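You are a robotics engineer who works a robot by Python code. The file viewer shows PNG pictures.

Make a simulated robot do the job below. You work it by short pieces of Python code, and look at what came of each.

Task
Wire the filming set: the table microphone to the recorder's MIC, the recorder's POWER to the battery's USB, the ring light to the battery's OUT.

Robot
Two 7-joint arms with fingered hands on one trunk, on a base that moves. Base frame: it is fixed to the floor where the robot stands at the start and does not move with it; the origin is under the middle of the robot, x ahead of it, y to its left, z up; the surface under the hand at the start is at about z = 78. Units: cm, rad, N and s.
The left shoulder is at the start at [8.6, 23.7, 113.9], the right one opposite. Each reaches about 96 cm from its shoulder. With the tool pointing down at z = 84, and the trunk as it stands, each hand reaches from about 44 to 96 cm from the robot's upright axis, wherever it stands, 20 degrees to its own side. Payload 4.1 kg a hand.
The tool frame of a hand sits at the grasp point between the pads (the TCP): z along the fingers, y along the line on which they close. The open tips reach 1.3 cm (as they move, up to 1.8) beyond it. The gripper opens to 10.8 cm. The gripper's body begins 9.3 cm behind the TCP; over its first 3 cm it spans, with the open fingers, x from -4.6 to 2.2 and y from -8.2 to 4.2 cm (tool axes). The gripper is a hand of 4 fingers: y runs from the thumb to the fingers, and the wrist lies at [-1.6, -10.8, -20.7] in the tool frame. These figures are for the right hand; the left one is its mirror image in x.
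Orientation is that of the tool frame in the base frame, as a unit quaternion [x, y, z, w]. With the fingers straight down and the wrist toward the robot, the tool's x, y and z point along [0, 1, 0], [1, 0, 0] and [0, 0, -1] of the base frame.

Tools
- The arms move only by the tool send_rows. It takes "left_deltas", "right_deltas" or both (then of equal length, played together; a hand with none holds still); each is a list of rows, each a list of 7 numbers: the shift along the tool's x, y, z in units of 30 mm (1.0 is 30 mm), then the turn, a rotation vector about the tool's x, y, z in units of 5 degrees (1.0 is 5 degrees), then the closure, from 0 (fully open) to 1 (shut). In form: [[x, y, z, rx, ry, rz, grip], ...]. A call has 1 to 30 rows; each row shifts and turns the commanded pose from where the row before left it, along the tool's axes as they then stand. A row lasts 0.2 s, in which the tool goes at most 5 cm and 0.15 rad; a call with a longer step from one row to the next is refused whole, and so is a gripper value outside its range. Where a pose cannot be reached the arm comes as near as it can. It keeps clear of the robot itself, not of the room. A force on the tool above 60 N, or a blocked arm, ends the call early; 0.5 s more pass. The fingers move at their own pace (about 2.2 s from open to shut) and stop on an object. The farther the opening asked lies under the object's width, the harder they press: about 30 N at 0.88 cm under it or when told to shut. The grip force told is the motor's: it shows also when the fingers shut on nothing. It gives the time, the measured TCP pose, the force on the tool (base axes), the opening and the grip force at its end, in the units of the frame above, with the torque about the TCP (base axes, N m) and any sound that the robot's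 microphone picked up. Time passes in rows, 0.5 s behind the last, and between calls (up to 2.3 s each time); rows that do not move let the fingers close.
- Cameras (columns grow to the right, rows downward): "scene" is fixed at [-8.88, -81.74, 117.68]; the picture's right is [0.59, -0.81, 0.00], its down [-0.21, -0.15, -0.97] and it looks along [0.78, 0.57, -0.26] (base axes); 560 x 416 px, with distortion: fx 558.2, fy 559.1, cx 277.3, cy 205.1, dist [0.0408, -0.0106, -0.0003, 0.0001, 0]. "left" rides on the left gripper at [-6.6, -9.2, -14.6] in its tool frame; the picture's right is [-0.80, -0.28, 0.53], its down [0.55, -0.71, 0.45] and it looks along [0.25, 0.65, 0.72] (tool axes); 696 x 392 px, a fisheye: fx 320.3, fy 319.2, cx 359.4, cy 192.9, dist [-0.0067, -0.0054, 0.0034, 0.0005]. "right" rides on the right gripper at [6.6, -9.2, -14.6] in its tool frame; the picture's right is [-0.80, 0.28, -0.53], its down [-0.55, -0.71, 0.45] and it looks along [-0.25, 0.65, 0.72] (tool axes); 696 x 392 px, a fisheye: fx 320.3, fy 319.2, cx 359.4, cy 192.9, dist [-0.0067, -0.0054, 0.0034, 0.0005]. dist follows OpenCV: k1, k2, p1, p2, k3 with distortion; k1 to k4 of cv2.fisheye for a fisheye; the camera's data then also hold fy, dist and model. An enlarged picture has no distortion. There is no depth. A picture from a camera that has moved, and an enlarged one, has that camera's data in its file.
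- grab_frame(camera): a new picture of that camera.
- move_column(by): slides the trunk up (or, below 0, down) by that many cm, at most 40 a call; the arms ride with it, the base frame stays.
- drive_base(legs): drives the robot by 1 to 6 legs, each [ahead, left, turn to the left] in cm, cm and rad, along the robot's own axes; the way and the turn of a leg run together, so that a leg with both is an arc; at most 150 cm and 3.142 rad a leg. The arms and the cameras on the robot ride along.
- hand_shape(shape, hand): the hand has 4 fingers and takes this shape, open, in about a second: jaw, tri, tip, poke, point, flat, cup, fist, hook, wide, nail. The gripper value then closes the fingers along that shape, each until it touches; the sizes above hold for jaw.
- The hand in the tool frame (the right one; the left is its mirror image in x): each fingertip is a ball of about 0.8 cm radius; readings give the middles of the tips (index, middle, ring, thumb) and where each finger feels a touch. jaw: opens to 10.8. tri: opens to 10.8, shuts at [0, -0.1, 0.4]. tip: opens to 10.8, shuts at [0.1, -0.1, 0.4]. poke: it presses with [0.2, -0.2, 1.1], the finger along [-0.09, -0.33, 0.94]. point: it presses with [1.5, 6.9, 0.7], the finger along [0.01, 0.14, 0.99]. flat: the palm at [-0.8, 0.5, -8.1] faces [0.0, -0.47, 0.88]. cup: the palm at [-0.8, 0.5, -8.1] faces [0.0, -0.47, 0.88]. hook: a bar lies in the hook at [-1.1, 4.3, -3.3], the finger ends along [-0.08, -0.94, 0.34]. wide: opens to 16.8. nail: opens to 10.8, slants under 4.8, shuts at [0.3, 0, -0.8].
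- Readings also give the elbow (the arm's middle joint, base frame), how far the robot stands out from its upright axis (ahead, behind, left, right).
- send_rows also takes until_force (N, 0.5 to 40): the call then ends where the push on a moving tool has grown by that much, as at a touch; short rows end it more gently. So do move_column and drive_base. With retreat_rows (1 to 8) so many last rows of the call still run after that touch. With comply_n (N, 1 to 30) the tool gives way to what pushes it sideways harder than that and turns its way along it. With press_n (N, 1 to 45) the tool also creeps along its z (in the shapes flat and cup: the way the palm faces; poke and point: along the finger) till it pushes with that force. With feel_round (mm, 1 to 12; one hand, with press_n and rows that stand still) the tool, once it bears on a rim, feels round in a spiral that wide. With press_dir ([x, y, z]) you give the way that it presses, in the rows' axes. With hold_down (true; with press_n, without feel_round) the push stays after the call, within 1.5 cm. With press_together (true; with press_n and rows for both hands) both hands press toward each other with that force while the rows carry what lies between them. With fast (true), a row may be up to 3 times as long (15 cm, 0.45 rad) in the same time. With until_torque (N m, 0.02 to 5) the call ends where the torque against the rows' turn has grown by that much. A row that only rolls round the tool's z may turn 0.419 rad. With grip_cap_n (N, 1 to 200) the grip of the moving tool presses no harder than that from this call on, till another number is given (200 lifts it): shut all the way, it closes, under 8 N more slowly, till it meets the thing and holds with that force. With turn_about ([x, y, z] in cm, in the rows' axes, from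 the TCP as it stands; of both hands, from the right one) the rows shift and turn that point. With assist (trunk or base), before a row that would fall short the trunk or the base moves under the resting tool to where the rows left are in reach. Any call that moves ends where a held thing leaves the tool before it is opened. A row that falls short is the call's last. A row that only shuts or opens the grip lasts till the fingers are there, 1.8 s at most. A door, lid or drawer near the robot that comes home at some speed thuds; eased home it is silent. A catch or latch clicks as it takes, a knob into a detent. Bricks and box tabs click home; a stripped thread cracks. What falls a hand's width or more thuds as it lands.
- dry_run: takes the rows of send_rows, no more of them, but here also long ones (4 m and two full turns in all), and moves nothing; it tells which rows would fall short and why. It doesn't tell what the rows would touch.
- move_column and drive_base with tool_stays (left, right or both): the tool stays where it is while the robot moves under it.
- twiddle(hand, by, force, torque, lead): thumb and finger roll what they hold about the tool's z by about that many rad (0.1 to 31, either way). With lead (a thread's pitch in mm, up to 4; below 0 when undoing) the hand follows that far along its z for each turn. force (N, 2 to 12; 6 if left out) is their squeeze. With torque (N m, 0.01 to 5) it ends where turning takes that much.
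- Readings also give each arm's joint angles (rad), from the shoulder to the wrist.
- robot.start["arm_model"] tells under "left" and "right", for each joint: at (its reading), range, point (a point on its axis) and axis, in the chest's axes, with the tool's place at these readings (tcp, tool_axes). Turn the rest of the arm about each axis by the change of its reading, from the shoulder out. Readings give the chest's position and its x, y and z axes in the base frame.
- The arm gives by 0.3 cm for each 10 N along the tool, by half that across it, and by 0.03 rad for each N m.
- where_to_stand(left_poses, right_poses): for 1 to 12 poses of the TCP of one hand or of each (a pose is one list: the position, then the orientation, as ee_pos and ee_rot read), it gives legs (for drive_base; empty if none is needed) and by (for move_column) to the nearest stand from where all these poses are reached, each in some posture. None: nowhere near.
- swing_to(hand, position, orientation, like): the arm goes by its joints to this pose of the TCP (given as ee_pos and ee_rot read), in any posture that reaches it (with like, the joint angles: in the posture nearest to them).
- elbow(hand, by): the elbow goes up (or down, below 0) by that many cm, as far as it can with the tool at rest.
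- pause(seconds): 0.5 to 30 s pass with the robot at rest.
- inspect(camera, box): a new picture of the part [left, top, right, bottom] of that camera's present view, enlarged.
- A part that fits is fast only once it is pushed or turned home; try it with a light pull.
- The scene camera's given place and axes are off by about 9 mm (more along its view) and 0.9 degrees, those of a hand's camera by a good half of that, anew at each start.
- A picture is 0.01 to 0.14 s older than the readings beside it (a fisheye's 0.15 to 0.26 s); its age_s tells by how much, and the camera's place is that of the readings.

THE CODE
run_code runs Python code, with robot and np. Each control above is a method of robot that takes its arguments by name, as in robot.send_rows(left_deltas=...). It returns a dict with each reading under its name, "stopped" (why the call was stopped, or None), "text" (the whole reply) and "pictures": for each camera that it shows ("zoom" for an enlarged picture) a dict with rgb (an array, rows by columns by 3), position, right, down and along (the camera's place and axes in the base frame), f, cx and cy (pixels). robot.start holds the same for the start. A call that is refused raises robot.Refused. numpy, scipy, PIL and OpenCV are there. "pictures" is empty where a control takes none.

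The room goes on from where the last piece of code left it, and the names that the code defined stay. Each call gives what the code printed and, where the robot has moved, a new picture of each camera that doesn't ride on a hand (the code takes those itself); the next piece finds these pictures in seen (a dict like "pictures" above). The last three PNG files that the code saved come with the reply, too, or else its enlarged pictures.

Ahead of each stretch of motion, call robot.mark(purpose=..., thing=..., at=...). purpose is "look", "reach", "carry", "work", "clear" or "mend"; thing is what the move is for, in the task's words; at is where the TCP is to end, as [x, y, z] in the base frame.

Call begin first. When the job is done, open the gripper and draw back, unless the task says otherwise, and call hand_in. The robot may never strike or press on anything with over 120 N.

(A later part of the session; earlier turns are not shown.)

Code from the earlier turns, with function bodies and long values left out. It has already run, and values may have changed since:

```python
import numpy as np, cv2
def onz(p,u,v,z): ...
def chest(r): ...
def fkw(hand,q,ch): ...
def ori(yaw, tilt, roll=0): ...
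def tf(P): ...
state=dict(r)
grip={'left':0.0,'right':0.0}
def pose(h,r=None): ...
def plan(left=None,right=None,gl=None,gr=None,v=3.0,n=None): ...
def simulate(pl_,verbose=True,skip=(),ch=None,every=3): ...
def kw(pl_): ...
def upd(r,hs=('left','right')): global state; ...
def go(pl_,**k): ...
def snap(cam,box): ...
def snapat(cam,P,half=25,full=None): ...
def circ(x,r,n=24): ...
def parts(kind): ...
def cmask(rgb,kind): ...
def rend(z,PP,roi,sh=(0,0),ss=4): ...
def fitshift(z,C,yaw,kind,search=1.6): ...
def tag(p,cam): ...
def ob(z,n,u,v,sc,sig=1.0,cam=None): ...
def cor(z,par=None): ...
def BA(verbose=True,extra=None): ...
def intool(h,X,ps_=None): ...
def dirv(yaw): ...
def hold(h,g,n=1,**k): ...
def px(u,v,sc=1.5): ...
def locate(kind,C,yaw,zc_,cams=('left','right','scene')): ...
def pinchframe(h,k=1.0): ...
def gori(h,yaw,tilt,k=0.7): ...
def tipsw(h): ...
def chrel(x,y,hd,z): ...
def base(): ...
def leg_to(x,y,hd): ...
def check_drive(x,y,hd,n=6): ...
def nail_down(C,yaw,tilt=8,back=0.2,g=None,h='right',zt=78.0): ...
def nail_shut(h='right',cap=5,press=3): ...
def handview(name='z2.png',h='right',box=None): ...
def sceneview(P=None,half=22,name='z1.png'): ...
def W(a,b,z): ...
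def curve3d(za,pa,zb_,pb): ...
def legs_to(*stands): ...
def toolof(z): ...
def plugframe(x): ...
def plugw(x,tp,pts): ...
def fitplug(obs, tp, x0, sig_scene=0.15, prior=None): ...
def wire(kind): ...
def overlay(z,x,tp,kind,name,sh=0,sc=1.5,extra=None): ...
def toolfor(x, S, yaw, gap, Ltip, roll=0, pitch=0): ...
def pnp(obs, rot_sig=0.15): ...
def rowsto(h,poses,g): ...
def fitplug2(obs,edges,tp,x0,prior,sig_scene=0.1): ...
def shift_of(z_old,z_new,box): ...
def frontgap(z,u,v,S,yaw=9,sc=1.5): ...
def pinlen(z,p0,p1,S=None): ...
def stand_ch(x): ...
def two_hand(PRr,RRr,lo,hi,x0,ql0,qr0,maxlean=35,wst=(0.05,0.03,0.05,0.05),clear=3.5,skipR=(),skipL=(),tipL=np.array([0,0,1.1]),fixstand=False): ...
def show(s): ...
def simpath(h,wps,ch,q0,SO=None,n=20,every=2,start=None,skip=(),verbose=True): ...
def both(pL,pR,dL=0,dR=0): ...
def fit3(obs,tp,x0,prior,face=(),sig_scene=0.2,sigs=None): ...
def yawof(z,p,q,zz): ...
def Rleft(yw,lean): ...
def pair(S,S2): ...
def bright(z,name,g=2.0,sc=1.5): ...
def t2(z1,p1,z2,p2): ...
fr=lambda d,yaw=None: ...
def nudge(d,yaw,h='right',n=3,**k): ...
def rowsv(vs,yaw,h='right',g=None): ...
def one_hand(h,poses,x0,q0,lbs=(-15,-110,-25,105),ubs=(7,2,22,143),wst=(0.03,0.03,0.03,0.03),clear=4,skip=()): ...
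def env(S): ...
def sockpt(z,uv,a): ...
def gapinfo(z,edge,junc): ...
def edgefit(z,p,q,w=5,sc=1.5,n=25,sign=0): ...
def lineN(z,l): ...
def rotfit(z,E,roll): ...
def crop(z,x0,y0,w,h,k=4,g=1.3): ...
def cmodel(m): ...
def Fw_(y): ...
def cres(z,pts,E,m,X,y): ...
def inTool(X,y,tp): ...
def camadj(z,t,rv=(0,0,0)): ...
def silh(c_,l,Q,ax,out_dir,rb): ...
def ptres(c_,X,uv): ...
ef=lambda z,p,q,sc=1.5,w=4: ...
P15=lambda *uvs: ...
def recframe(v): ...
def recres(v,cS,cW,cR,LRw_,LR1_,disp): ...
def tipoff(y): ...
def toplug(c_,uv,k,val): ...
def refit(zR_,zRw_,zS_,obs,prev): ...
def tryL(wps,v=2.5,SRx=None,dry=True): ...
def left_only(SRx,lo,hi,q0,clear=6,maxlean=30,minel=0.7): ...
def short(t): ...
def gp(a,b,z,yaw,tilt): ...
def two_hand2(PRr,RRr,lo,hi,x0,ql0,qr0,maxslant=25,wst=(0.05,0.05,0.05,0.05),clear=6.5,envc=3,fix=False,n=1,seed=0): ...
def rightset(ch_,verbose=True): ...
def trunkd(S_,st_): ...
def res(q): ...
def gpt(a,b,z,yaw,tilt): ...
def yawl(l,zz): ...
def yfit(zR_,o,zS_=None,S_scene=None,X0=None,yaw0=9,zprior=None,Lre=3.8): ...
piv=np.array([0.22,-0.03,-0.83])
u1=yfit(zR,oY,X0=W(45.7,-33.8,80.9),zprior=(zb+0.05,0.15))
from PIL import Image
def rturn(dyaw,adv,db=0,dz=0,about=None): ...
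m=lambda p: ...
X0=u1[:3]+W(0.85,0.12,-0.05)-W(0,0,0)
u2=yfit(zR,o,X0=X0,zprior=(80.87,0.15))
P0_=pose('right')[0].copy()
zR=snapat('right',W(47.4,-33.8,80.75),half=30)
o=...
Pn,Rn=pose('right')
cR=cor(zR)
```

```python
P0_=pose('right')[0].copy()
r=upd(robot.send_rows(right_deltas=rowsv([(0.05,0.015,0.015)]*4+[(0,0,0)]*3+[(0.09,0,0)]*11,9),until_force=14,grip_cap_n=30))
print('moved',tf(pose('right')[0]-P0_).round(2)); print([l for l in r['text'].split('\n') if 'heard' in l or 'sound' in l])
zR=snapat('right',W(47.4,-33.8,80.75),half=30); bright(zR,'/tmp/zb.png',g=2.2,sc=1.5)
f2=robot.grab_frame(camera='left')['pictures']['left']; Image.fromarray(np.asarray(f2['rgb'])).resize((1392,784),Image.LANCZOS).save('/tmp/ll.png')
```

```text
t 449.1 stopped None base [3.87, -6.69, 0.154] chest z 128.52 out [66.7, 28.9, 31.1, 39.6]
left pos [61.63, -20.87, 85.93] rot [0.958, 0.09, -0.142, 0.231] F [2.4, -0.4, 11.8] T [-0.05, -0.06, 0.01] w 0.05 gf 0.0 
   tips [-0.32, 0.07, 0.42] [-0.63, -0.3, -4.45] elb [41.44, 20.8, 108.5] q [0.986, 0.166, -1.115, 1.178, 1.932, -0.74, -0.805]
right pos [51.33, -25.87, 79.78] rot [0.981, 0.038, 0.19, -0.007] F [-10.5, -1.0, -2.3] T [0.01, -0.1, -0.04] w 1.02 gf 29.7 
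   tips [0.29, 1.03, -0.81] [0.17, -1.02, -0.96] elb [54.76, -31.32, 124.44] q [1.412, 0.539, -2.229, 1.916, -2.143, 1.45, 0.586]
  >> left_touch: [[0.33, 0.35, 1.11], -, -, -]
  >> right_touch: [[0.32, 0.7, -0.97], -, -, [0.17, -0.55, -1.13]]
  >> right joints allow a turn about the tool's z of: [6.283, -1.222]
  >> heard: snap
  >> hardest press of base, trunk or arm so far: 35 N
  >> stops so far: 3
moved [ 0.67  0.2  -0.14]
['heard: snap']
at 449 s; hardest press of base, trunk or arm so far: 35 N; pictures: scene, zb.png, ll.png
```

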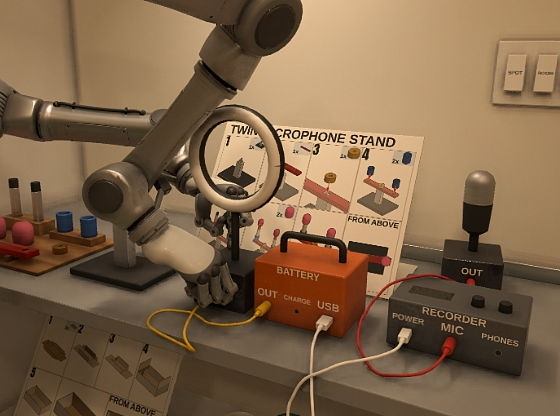

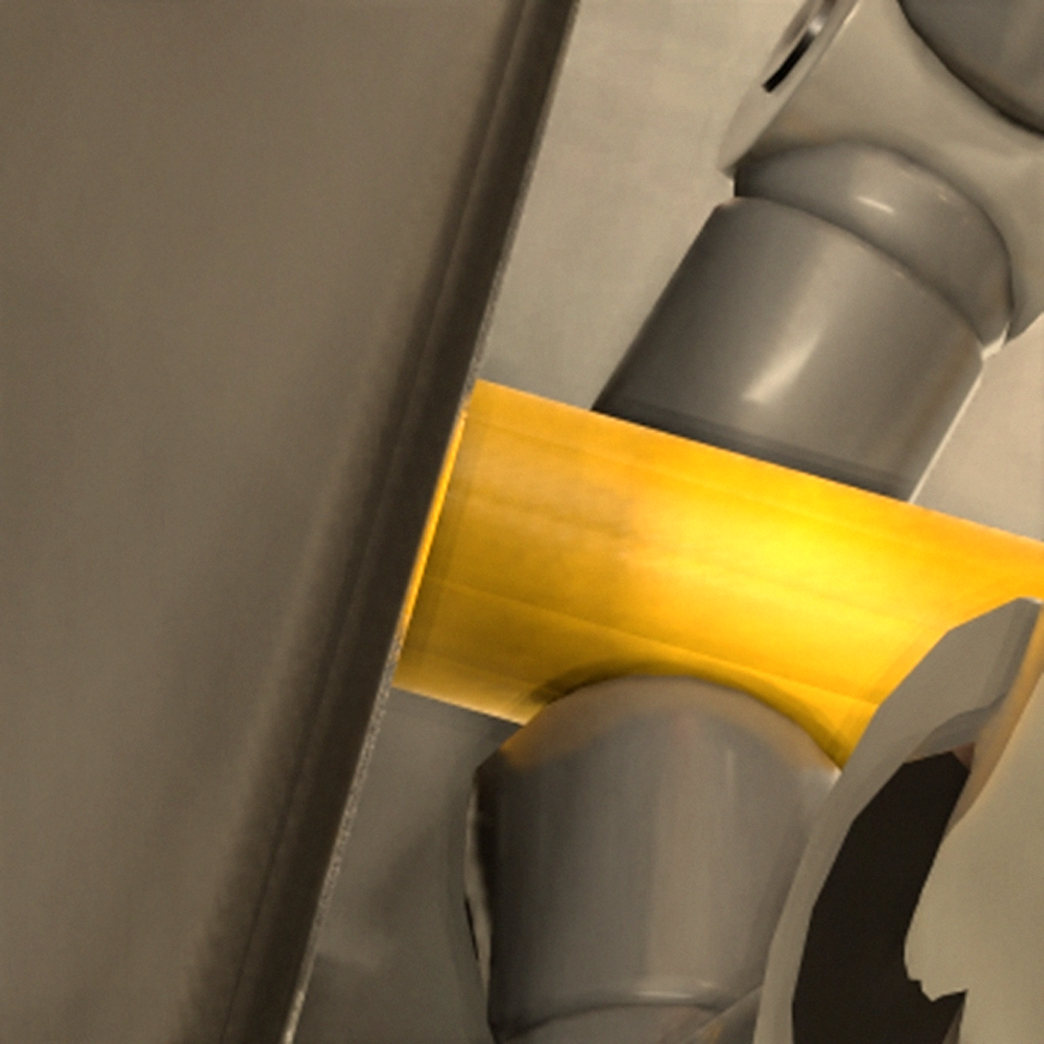

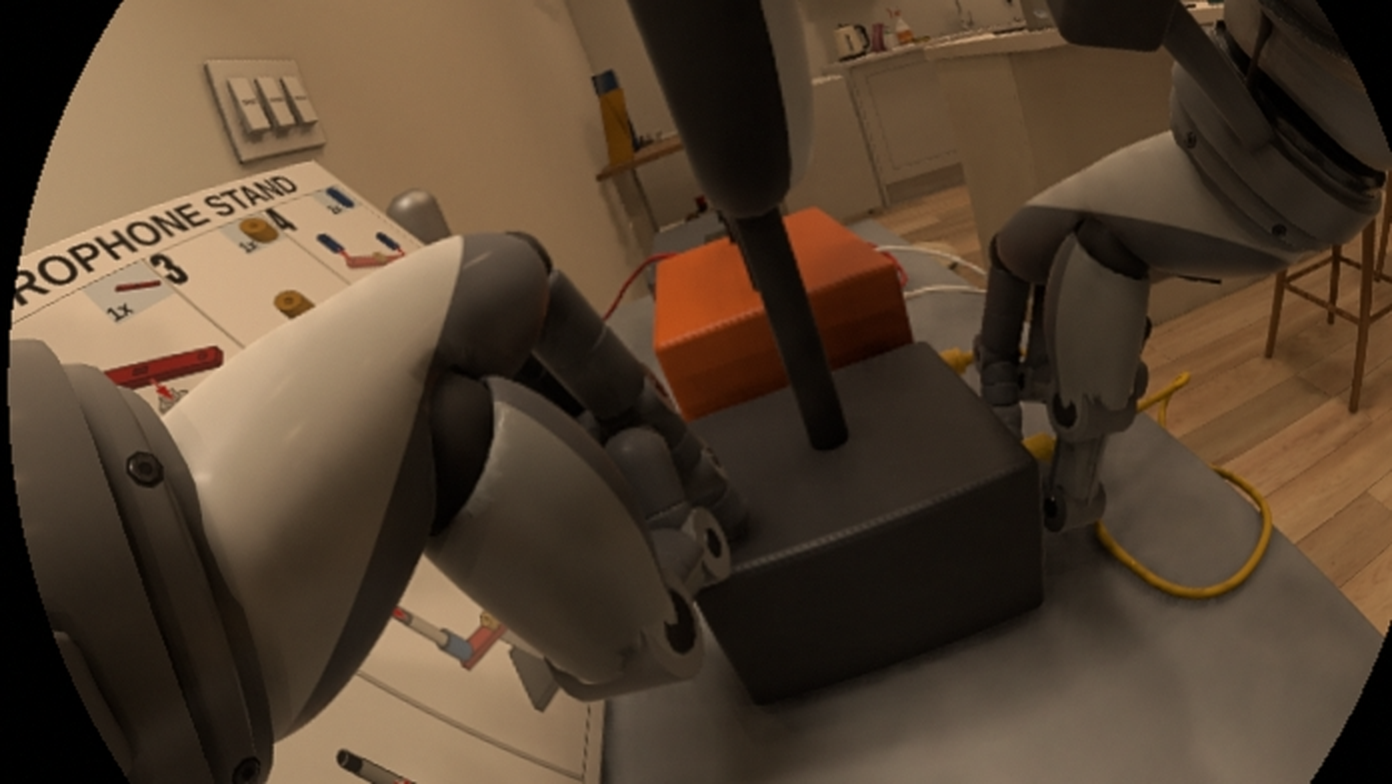

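```python
P0_=pose('right')[0].copy()
robot.mark(purpose='work',thing="yellow plug in the ring light's POWER (light pull)",at=[float(x) for x in P0_-0.2*dirv(9)])
r=upd(robot.send_rows(right_deltas=rowsv([(-0.125,0,0)]*6+[(0,0,0)]*2,9)))
print('moved',tf(pose('right')[0]-P0_).round(2)); print([l for l in r['text'].split('\n') if 'heard' in l or 'sound' in l])
zR=snapat('right',W(47.4,-33.8,80.75),half=30); bright(zR,'/tmp/zb.png',g=2.2,sc=1.0)
```

```text
t 451.2 stopped None base [3.88, -6.69, 0.154] chest z 128.5 out [66.7, 28.9, 31.1, 39.6]
left pos [61.59, -20.92, 85.9] rot [0.958, 0.089, -0.144, 0.231] F [-0.5, 0.4, 12.9] T [-0.11, 0.0, 0.0] w 0.05 gf 0.1 
   tips [-0.18, -0.01, 0.31] [-0.63, -0.3, -4.45] elb [41.1, 21.32, 108.31] q [0.986, 0.168, -1.117, 1.187, 1.929, -0.737, -0.799]
right pos [51.3, -26.15, 79.94] rot [0.981, 0.038, 0.191, -0.007] F [5.8, 0.3, -1.3] T [-0.02, 0.08, -0.02] w 0.96 gf 30.0 
   tips [0.29, 1.03, -0.81] [0.19, -1.18, -1.01] elb [54.63, -31.39, 124.57] q [1.41, 0.541, -2.229, 1.927, -2.15, 1.457, 0.599]
  >> left_mean force: [-0.85, 0.0, 12.26]
  >> left_touch: [[0.22, 0.37, 1.03], -, -, -]
  >> right_mean force: [5.73, 1.09, -1.75]
  >> right_touch: [[0.26, 0.69, -0.81], -, -, [0.26, -0.59, -1.0]]
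  >> right joints allow a turn about the tool's z of: [6.283, -1.222]
  >> hardest press of base, trunk or arm so far: 35 N
  >> stops so far: 3
moved [-0.07 -0.27  0.16]
[]
at 451 s; hardest press of base, trunk or arm so far: 35 N; pictures: scene, zb.png
```

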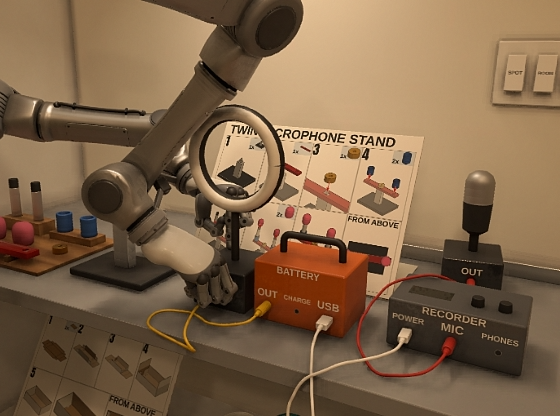

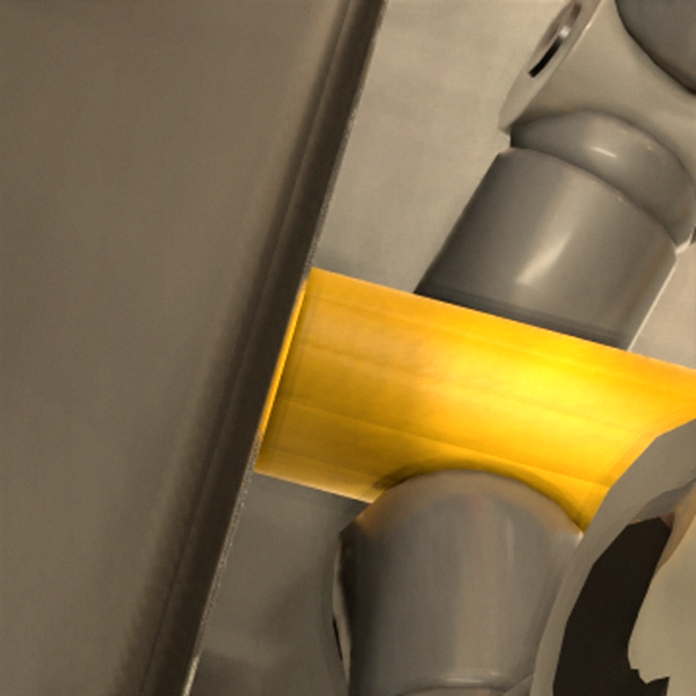

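```python
ch=chest(state); qL=np.array(state['left_joint angles']); qR=np.array(state['right_joint angles'])
Pn,Rn=pose('right'); Pl,Rl=pose('left'); print(tf(Pn).round(1),tf(Pl).round(1))
D=lambda a,b,z: W(a,b,z)-W(0,0,0)
wR=[(Pn+D(-0.9,0,2.2),Rn),(Pn+D(-3.5,0,7),Rn),(Pn+D(-8,-3,17),ori(9,24))]
qpark=np.array([2.004,0.593,-1.333,1.365,1.581,-0.949,0.531])
wL=[(Pl+D(0.2,0.1,1.5),Rl)]+[fkw('left',qL+(qpark-qL)*f,ch)[:2] for f in (0.14,0.28,0.42,0.56)]
for w in wL: print(tf(w[0]).round(1))
wL2=wL[:-1]+[(W(70,-19,113),wL[-1][1]),(W(63,-12,122),wL[-1][1])]
pl=plan(left=wL2,right=wR,v=2.3)
print(len(pl['left']['rows']),short(robot.dry_run(**kw(pl))['text']))
simulate(pl,every=2)
```

```text
[ 46.6 -33.9  79.9] [ 57.6 -30.3  85.9]
[ 57.8 -30.2  87.4]
[ 61.9 -28.4  91.4]
[ 66.2 -26.7  97.6]
[ 69.9 -25.1 104.7]
[ 72.8 -23.8 112.5]
23 OK
0  l [ 62. -21.  86.] e0.0 elb[ 41.  21. 108.] [(0.5, 'ringbase', 9), (2.4, 'ringpole', 0)] r [ 51. -26.  80.] e0.0 elb[ 55. -32. 125.] [(0.7, 'ringbase', 9), (2.3, 'ring', 16)] LR 5.1
2  l [ 62. -20.  88.] e0.0 elb[ 42.  22. 110.] [(2.7, 'ring', 1), (2.9, 'ringbase', 9)] r [ 51. -26.  81.] e0.0 elb[ 55. -32. 125.] [(1.1, 'ringbase', 9), (2.5, 'ring', 16)] LR 5.9
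4  l [ 65. -18.  91.] e0.0 elb[ 44.  22. 114.] [(5.2, 'card', 15), (5.6, 'ring', 0)] r [ 50. -26.  83.] e0.0 elb[ 55. -32. 127.] [(1.9, 'ringbase', 9), (3.0, 'ring', 16)] LR 9.0
6  l [ 68. -17.  95.] e0.0 elb[ 45.  23. 117.] [(5.3, 'card', 7), (8.2, 'ring', 9)] r [ 49. -26.  84.] e0.0 elb[ 55. -32. 128.] [(2.9, 'ringbase', 9), (3.8, 'ring', 16)] LR 12.0
8  l [ 70. -16.  98.] e0.0 elb[ 46.  23. 120.] [(5.0, 'card', 7), (10.2, 'ring', 9)] r [ 48. -27.  86.] e0.0 elb[ 55. -32. 129.] [(4.3, 'ringbase', 9), (4.7, 'ring', 16)] LR 15.1
10  l [ 72. -15. 102.] e0.0 elb[ 47.  23. 124.] [(4.8, 'card', 7), (12.4, 'ring', 9)] r [ 48. -27.  88.] e0.0 elb[ 55. -32. 130.] [(5.6, 'ring', 16), (5.7, 'bat', 0)] LR 18.0
12  l [ 73. -13. 106.] e0.0 elb[ 47.  25. 127.] [(6.4, 'card', 7), (13.8, 'ring', 9)] r [ 47. -27.  89.] e0.0 elb[ 55. -32. 131.] [(6.5, 'ring', 16), (6.8, 'bat', 0)] LR 19.1
14  l [ 73. -10. 110.] e0.0 elb[ 47.  28. 130.] [(9.2, 'card', 7), (13.3, 'lwall', 22)] r [ 46. -28.  91.] e0.0 elb[ 55. -33. 132.] [(7.4, 'ring', 16), (8.0, 'bat', 0)] LR 20.4
16  l [ 72.  -7. 114.] e0.0 elb[ 46.  31. 132.] [(10.6, 'lwall', 22), (12.5, 'card', 7)] r [ 45. -28.  92.] e0.0 elb[ 55. -33. 133.] [(8.5, 'ring', 16), (9.4, 'bat', 0)] LR 22.7
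18  l [ 70.  -5. 117.] e0.0 elb[ 44.  34. 134.] [(7.6, 'lwall', 22), (16.2, 'card', 7)] r [ 45. -29.  94.] e0.0 elb[ 55. -34. 134.] [(9.6, 'ring', 16), (10.8, 'bat', 0)] LR 23.5
20  l [ 67.  -3. 120.] e0.0 elb[ 43.  37. 136.] [(4.5, 'lwall', 22), (19.7, 'ring', 0)] r [ 44. -30.  96.] e0.0 elb[ 55. -34. 135.] [(10.7, 'ring', 16), (12.3, 'bat', 0)] LR 23.9
22  l [ 65.  -2. 122.] e0.0 elb[ 41.  38. 138.] [(2.4, 'lwall', 22), (20.6, 'ring', 0)] r [ 44. -30.  97.] e0.0 elb[ 54. -33. 137.] [(11.6, 'ring', 16), (13.3, 'bat', 0)] LR 23.0
23  l [ 64.  -2. 122.] e0.0 elb[ 41.  39. 138.] [(2.0, 'lwall', 22), (20.8, 'ring', 0)] r [ 44. -30.  97.] e0.0 elb[ 54. -27. 140.] [(11.8, 'ring', 16), (13.6, 'bat', 0)] LR 18.3
q end {'left': array([ 1.6 ,  0.85, -1.19,  1.88,  1.76, -0.88,  0.2 ]), 'right': array([ 1.81,  0.54, -2.4 ,  2.5 , -2.08,  1.45,  0.96])}
at 451 s; hardest press of base, trunk or arm so far: 35 N; pictures: scene
```

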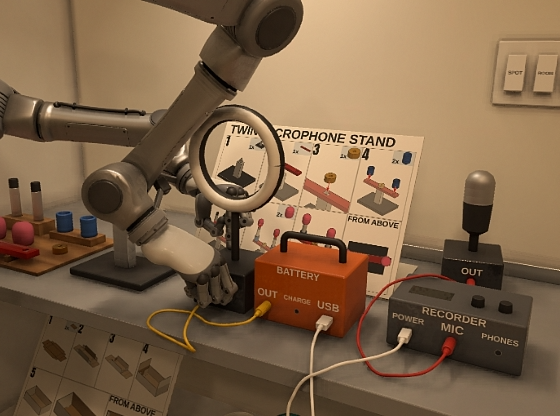

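```python
robot.mark(purpose='clear',thing="yellow plug in the ring light's POWER",at=[float(x) for x in Pn])
r=upd(robot.send_rows(right_deltas=rowsv([(0.125,0,0.03)]*2,9)+[[0,0,0,0,0,0,0.78]]*3)); grip['right']=0.78
ch=chest(state); qL=np.array(state['left_joint angles']); Pn,Rn=pose('right'); Pl,Rl=pose('left')
wR=[(Pn+D(-0.9,0,2.2),Rn),(Pn+D(-3.2,0,6.5),Rn),(Pn+D(-7,-3,14),ori(9,24))]
wL=[(Pl+D(0.2,0.1,1.5),Rl)]+[fkw('left',qL+(qpark-qL)*f,ch)[:2] for f in (0.14,0.28,0.42,0.56,0.70,0.80)]
pL=plan(left=wL,v=2.6); pR=plan(right=wR,v=1.3)
for i,row in enumerate(pR['right']['rows']):
    row[6]=0.78 if (pR['right']['P'][i]-Pn)[2]<3.5 else 0.0
pR['right']['g']=0.0
pb=both(pL,pR)
print(len(pb['left']['rows']),[r_[6] for r_ in pb['right']['rows']],short(robot.dry_run(**kw(pb))['text']))
simulate(pb,every=3)
zR=snapat('right',W(46,-33.8,80.75),half=70); bright(zR,'/tmp/zb.png',g=2.0,sc=1.2)
```

```text
t 453.5 stopped None base [3.87, -6.69, 0.154] chest z 128.47 out [66.7, 28.9, 31.1, 39.6]
left pos [61.56, -20.86, 85.66] rot [0.958, 0.089, -0.145, 0.23] F [-0.5, 1.2, 11.4] T [-0.1, -0.01, -0.01] w 0.05 gf 0.1 
   tips [-0.19, 0.1, 0.3] [-0.63, -0.3, -4.45] elb [41.1, 21.32, 108.31] q [0.984, 0.166, -1.117, 1.182, 1.93, -0.74, -0.803]
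right pos [51.27, -25.93, 80.01] rot [0.981, 0.038, 0.191, -0.007] F [-0.4, 0.0, -0.3] T [-0.01, -0.03, 0.0] w 2.46 gf 0.1 
   tips [0.22, 1.94, -0.87] [0.06, -1.97, -0.85] elb [54.85, -31.45, 124.69] q [1.414, 0.541, -2.227, 1.927, -2.147, 1.457, 0.595]
  >> left_mean force: [-0.37, 0.82, 11.55]
  >> left_touch: [[0.28, 0.34, 1.02], -, -, -]
  >> right_mean force: [0.13, -0.12, -0.33]
  >> right joints allow a turn about the tool's z of: [6.283, -1.222]
  >> hardest press of base, trunk or arm so far: 35 N
  >> stops so far: 3
21 [0.78, 0.78, 0.78, 0.78, 0.0, 0.0, 0.0, 0.0, 0.0, 0.0, 0.0, 0.0, 0.0, 0.0, 0.0, 0.0, 0.0, 0.0, 0.0, 0.0, 0.0] OK
0  l [ 62. -21.  86.] e0.0 elb[ 41.  21. 108.] [(0.4, 'ringbase', 9), (2.4, 'ringpole', 0)] r [ 51. -26.  80.] e0.0 elb[ 55. -31. 125.] [(0.7, 'ringbase', 9), (2.4, 'ring', 16)] LR 5.0
3  l [ 64. -19.  90.] e0.0 elb[ 43.  22. 112.] [(4.5, 'ring', 0), (5.1, 'card', 15)] r [ 50. -26.  83.] e0.0 elb[ 55. -32. 127.] [(1.8, 'ringbase', 9), (3.0, 'ring', 16)] LR 7.7
6  l [ 68. -17.  95.] e0.0 elb[ 46.  23. 118.] [(5.1, 'card', 7), (8.7, 'ring', 9)] r [ 48. -26.  86.] e0.0 elb[ 55. -32. 129.] [(4.2, 'ringbase', 9), (4.7, 'ring', 16)] LR 12.8
9  l [ 72. -15. 102.] e0.0 elb[ 47.  24. 123.] [(5.1, 'card', 7), (12.0, 'ring', 9)] r [ 47. -27.  89.] e0.0 elb[ 55. -32. 131.] [(6.6, 'ring', 16), (6.8, 'bat', 0)] LR 17.8
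12  l [ 74. -13. 109.] e0.0 elb[ 47.  24. 129.] [(7.3, 'card', 7), (13.7, 'wall', 15)] r [ 45. -29.  92.] e0.0 elb[ 55. -33. 133.] [(8.9, 'ring', 16), (9.2, 'bat', 0)] LR 21.2
15  l [ 76. -11. 116.] e0.0 elb[ 47.  25. 134.] [(12.8, 'card', 0), (12.9, 'wall', 8)] r [ 45. -30.  94.] e0.0 elb[ 55. -34. 134.] [(10.2, 'ring', 16), (10.8, 'bat', 0)] LR 21.3
18  l [ 78. -10. 123.] e0.0 elb[ 46.  25. 139.] [(12.1, 'wall', 8), (16.6, 'lwall', 22)] r [ 45. -30.  94.] e0.0 elb[ 55. -34. 134.] [(10.2, 'ring', 16), (10.8, 'bat', 0)] LR 20.7
21  l [ 78. -10. 127.] e0.0 elb[ 46.  25. 141.] [(12.0, 'wall', 8), (16.3, 'lwall', 22)] r [ 45. -30.  94.] e0.0 elb[ 55. -34. 134.] [(10.2, 'ring', 16), (10.8, 'bat', 0)] LR 20.8
q end {'left': array([ 1.79,  0.5 , -1.27,  1.33,  1.64, -0.92,  0.27]), 'right': array([ 1.62,  0.69, -2.25,  2.44, -2.15,  1.63,  0.79])}
at 453 s; hardest press of base, trunk or arm so far: 35 N; pictures: scene, zb.png
```

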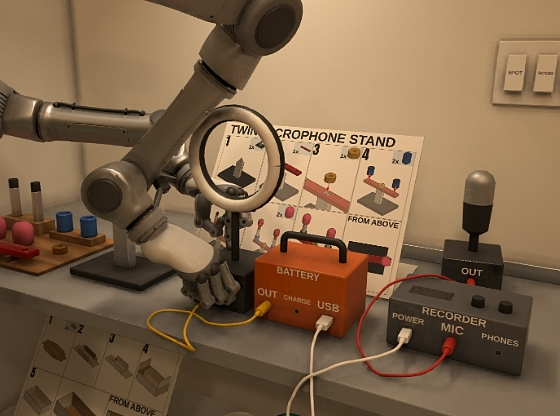

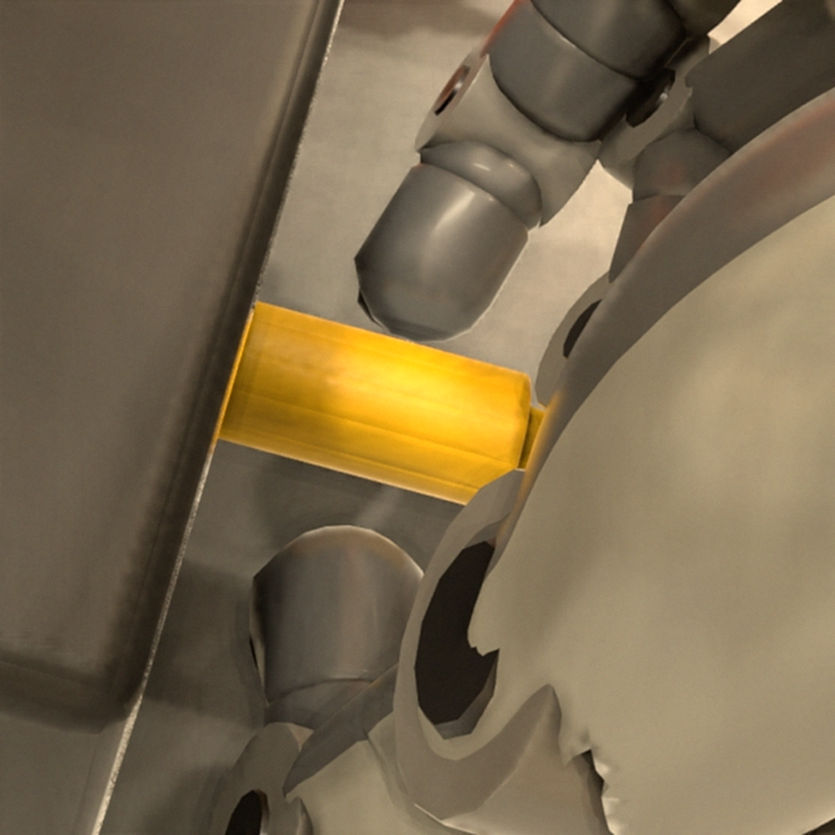

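```python
robot.mark(purpose='clear',thing="ring light and its yellow plug",at=[float(x) for x in wR[-1][0]])
r=go(pb); print([l for l in r['text'].split('\n') if 'heard' in l])
f1=robot.grab_frame(camera='right')['pictures']['right']; f2=robot.grab_frame(camera='left')['pictures']['left']
Image.fromarray(np.asarray(f1['rgb'])).resize((1392,784),Image.LANCZOS).save('/tmp/rr.png')
Image.fromarray(np.asarray(f2['rgb'])).resize((1392,784),Image.LANCZOS).save('/tmp/ll.png')
zS=snap('scene',[140,240,380,400]); bright(zS,'/tmp/zs.png',g=1.5,sc=2)
```

```text
t 458.5 stopped None base [3.87, -6.69, 0.154] chest z 128.26 out [77.9, 28.9, 32.2, 42.7]
left pos [77.95, -9.78, 126.9] rot [0.932, 0.357, 0.023, 0.055] F [0.1, 0.4, -0.1] T [0.04, -0.01, -0.02] w 0.05 gf 0.0 
   tips [-0.19, 0.1, 0.3] [-0.63, -0.3, -4.45] elb [45.59, 25.76, 141.66] q [1.806, 0.515, -1.297, 1.353, 1.637, -0.906, 0.29]
right pos [44.84, -30.0, 94.03] rot [0.976, 0.075, 0.203, -0.015] F [0.3, 0.5, -0.4] T [0.01, 0.01, -0.01] w 10.54 gf 0.1 
   tips [0.01, 6.1, 0.37] [-0.67, -6.11, 0.2] elb [54.73, -34.17, 134.11] q [1.621, 0.688, -2.238, 2.45, -2.136, 1.637, 0.798]
  >> left joints allow a turn about the tool's z of: [0.698, -2.094]
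  >> right joints allow a turn about the tool's z of: [3.142, -0.524]
  >> hardest press of base, trunk or arm so far: 35 N
  >> stops so far: 3
  err left [ 0.11 -0.18 -0.48] [0.38 0.12 0.22]
  err right [ 0.01 -0.01  0.02] [-0.14  0.49 -0.23]
[]
at 459 s; hardest press of base, trunk or arm so far: 35 N; pictures: scene, rr.png, ll.png, zs.png
```

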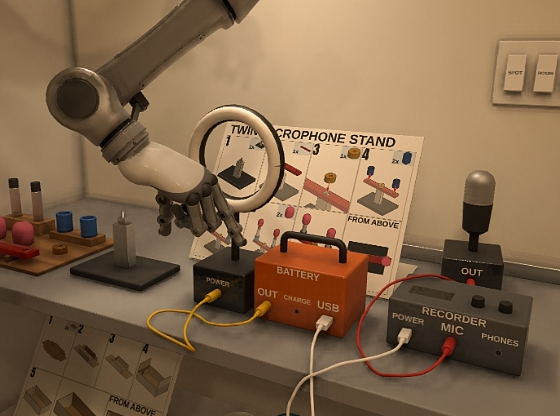

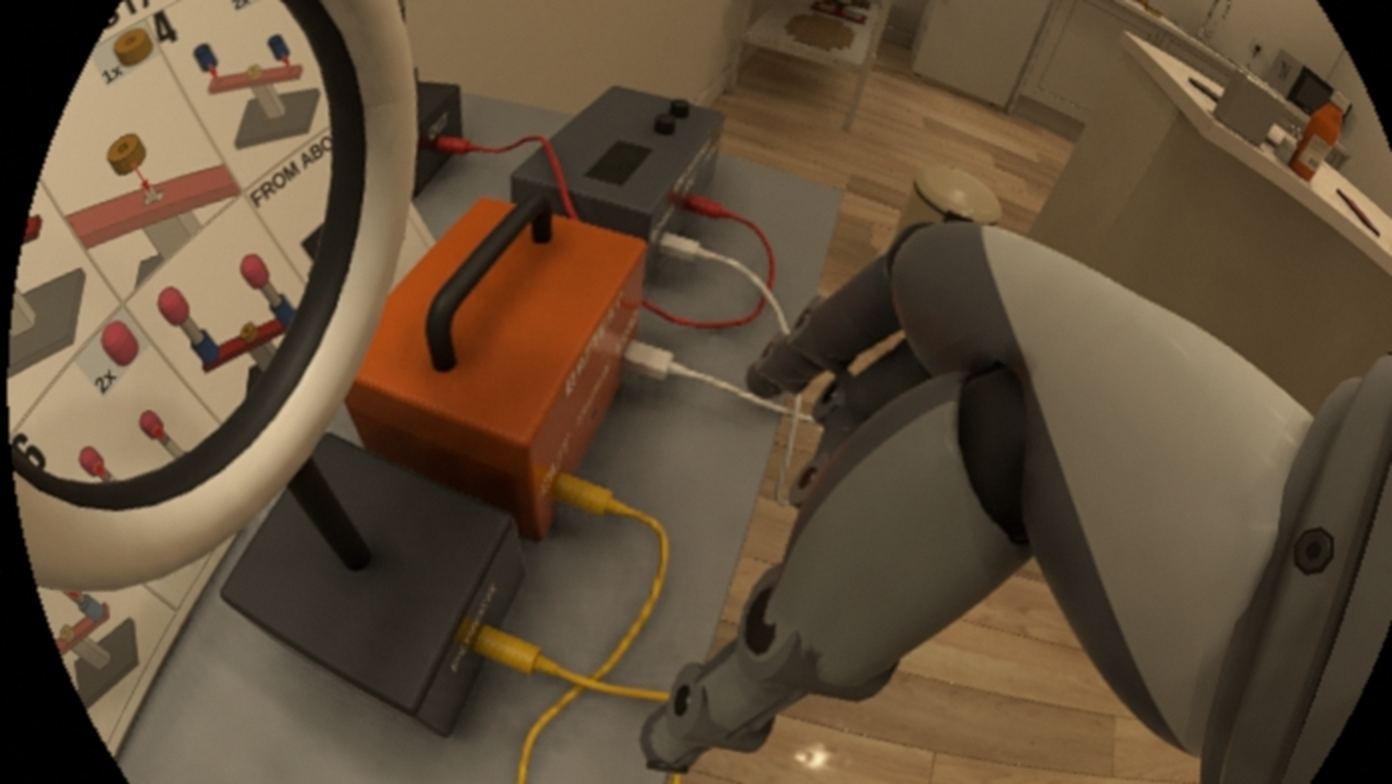

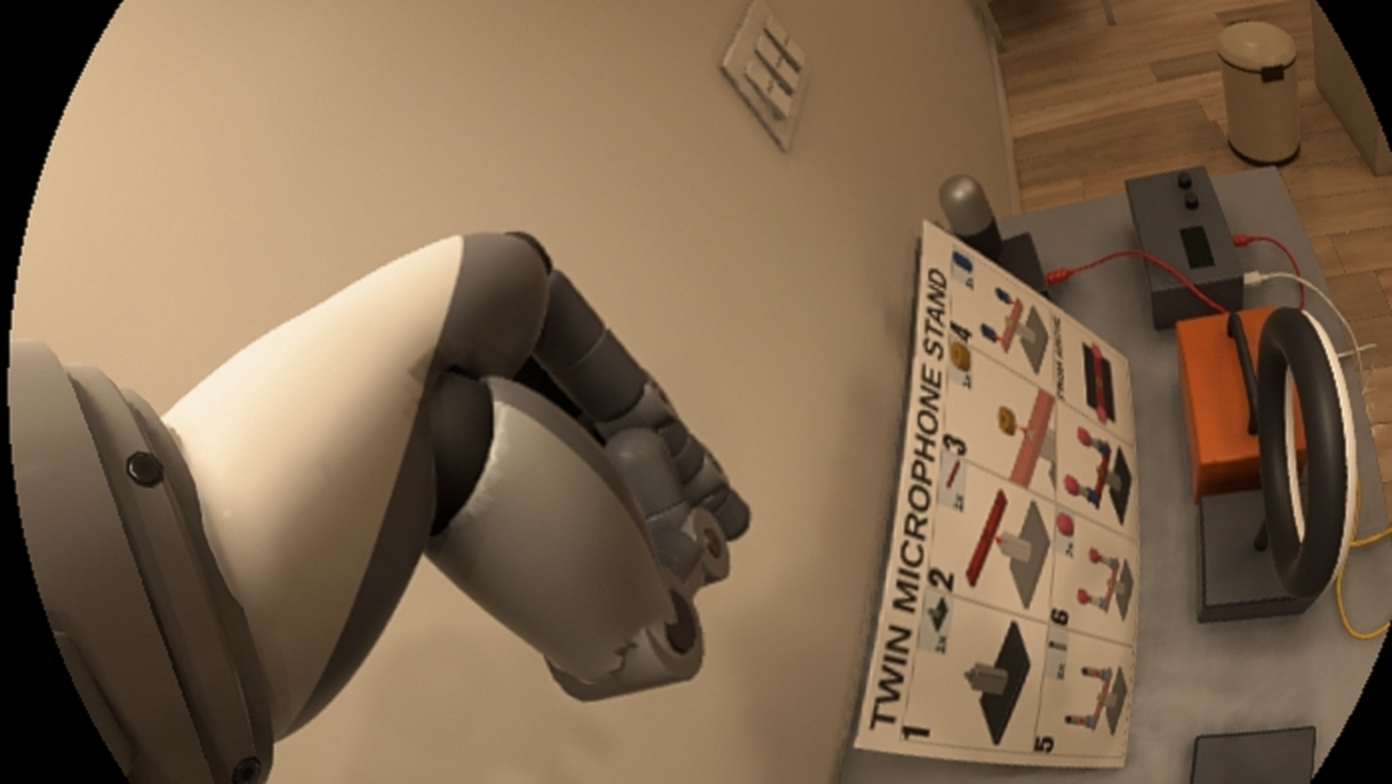

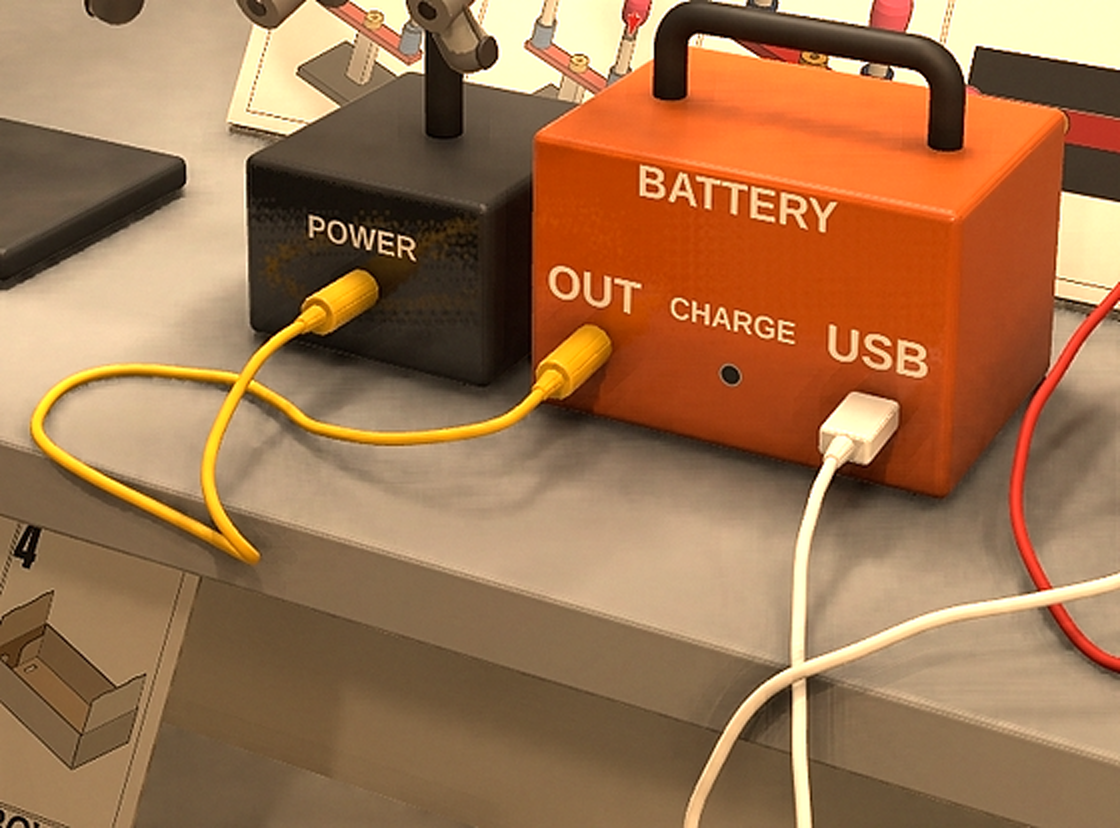

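```python
tiles=[]
for (u,v) in ((450,145),(700,205),(680,245),(645,360),(575,490),(495,645)):
    z=snap('right',[u/2-30,v/2-30,u/2+30,v/2+30]); a=np.clip(np.asarray(z['rgb']).astype(float)*1.9,0,255).astype('uint8'); tiles.append(cv2.resize(a,(460,460),interpolation=cv2.INTER_AREA))
Image.fromarray(np.vstack([np.hstack(tiles[:3]),np.hstack(tiles[3:])])).save('/tmp/six.png')
f0=robot.grab_frame(camera='scene')['pictures']['scene']; s0=robot.start['pictures']['scene']
A=np.asarray(s0['rgb']); B=np.asarray(f0['rgb'])
Image.fromarray(cv2.resize(np.hstack([A,B]),None,fx=1.5,fy=1.5,interpolation=cv2.INTER_CUBIC)).save('/tmp/cmp.png')
for nm,box in dict(ringbase=(195,250,250,280),ringtop=(255,110,290,200),bat=(258,232,365,285),rec=(395,280,530,325),mic=(445,168,505,265),card=(300,125,420,200),stand=(70,255,110,290),tray=(0,175,80,270),sw=(492,40,556,105)).items():
    print(nm,shift_of(s0,f0,box))
zS=snap('scene',[370,230,550,390]); bright(zS,'/tmp/zs.png',g=1.5,sc=2)
```

```text
ringbase (np.int64(0), np.int64(0), 1.0)
ringtop (np.int64(0), np.int64(0), 0.95)
bat (np.int64(0), np.int64(0), 0.96)
rec (np.int64(1), np.int64(-3), 0.81)
mic (np.int64(0), np.int64(0), 0.99)
card (np.int64(0), np.int64(0), 1.0)
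stand (np.int64(0), np.int64(0), 0.98)
tray (np.int64(0), np.int64(0), 0.96)
sw (np.int64(0), np.int64(0), 1.0)
at 459 s; hardest press of base, trunk or arm so far: 35 N; pictures: six.png, cmp.png, zs.png
```

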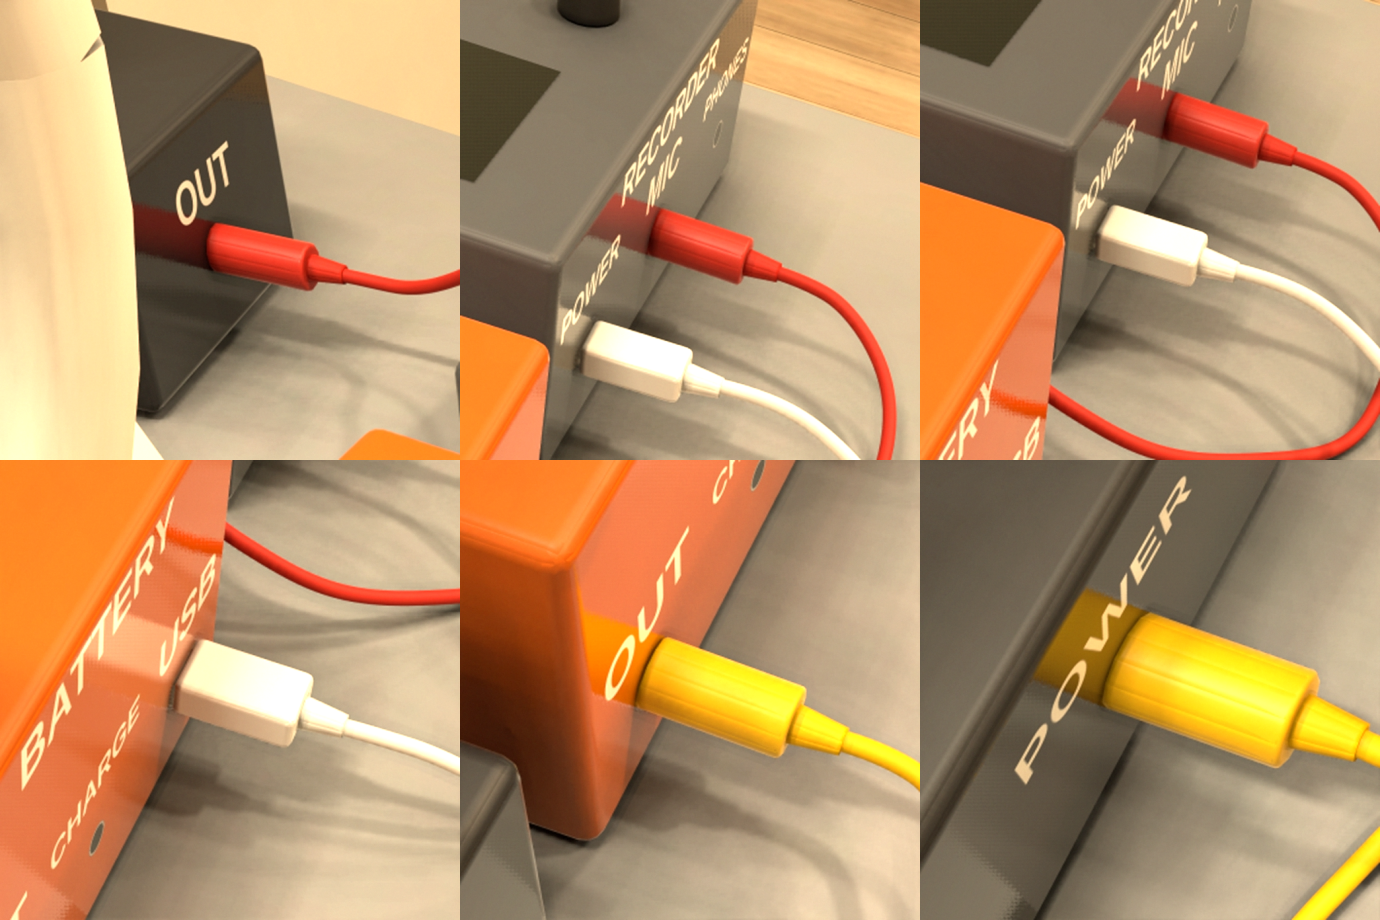

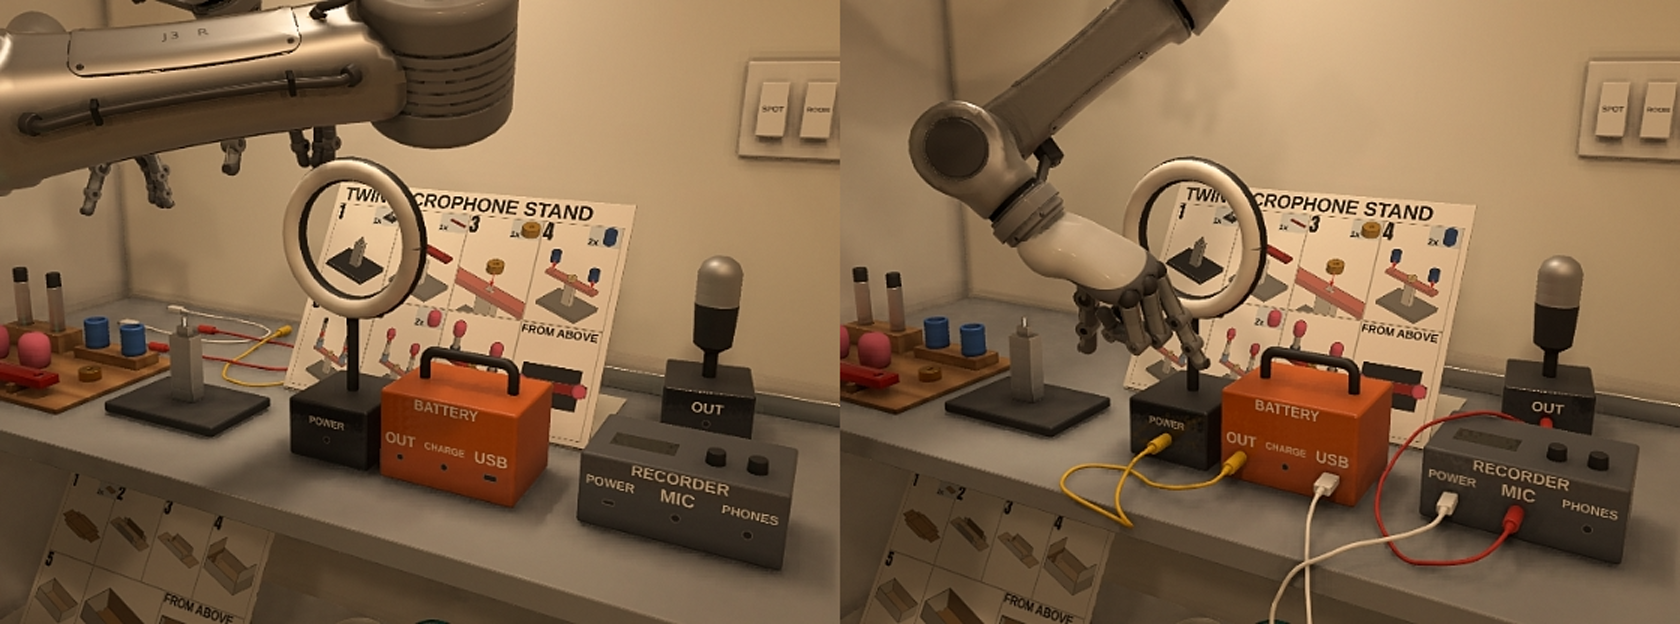

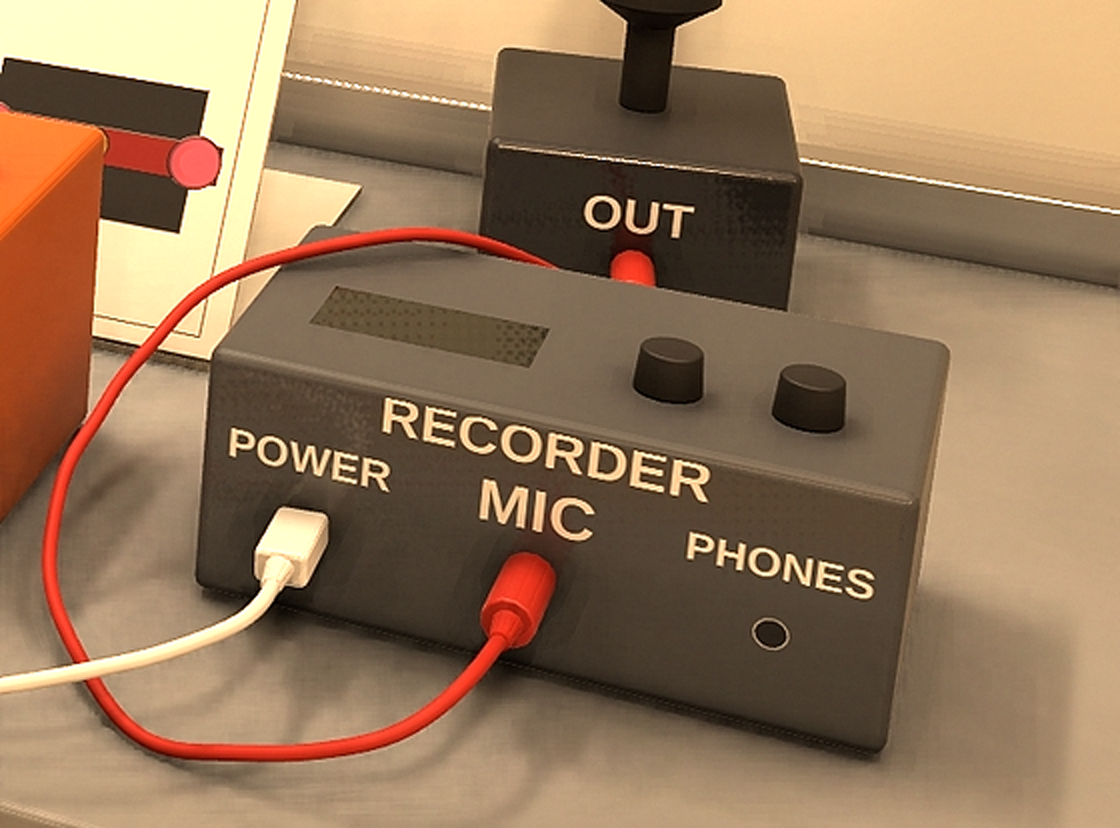

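```python
tiles=[]
for (u,v) in ((668,241),(634,355)):
    z=snap('right',[u/2-12,v/2-12,u/2+12,v/2+12]); a=np.clip(np.asarray(z['rgb']).astype(float)*1.6,0,255).astype('uint8'); tiles.append(a); print(z['f'],a.shape)
Image.fromarray(np.hstack(tiles)).save('/tmp/two.png')
tiles=[]
for (u,v) in ((1243,277),(1237,240)):
    z=snap('left',[u/2-14,v/2-14,u/2+14,v/2+14]); a=np.clip(np.asarray(z['rgb']).astype(float)*1.6,0,255).astype('uint8'); tiles.append(a); print(z['f'],a.shape)
Image.fromarray(np.hstack(tiles)).save('/tmp/twoL.png')
```

```text
2596.4 (696, 696, 3)
2596.4 (696, 696, 3)
2596.4 (696, 696, 3)
2596.4 (696, 696, 3)
at 459 s; hardest press of base, trunk or arm so far: 35 N; pictures: two.png, twoL.png
```

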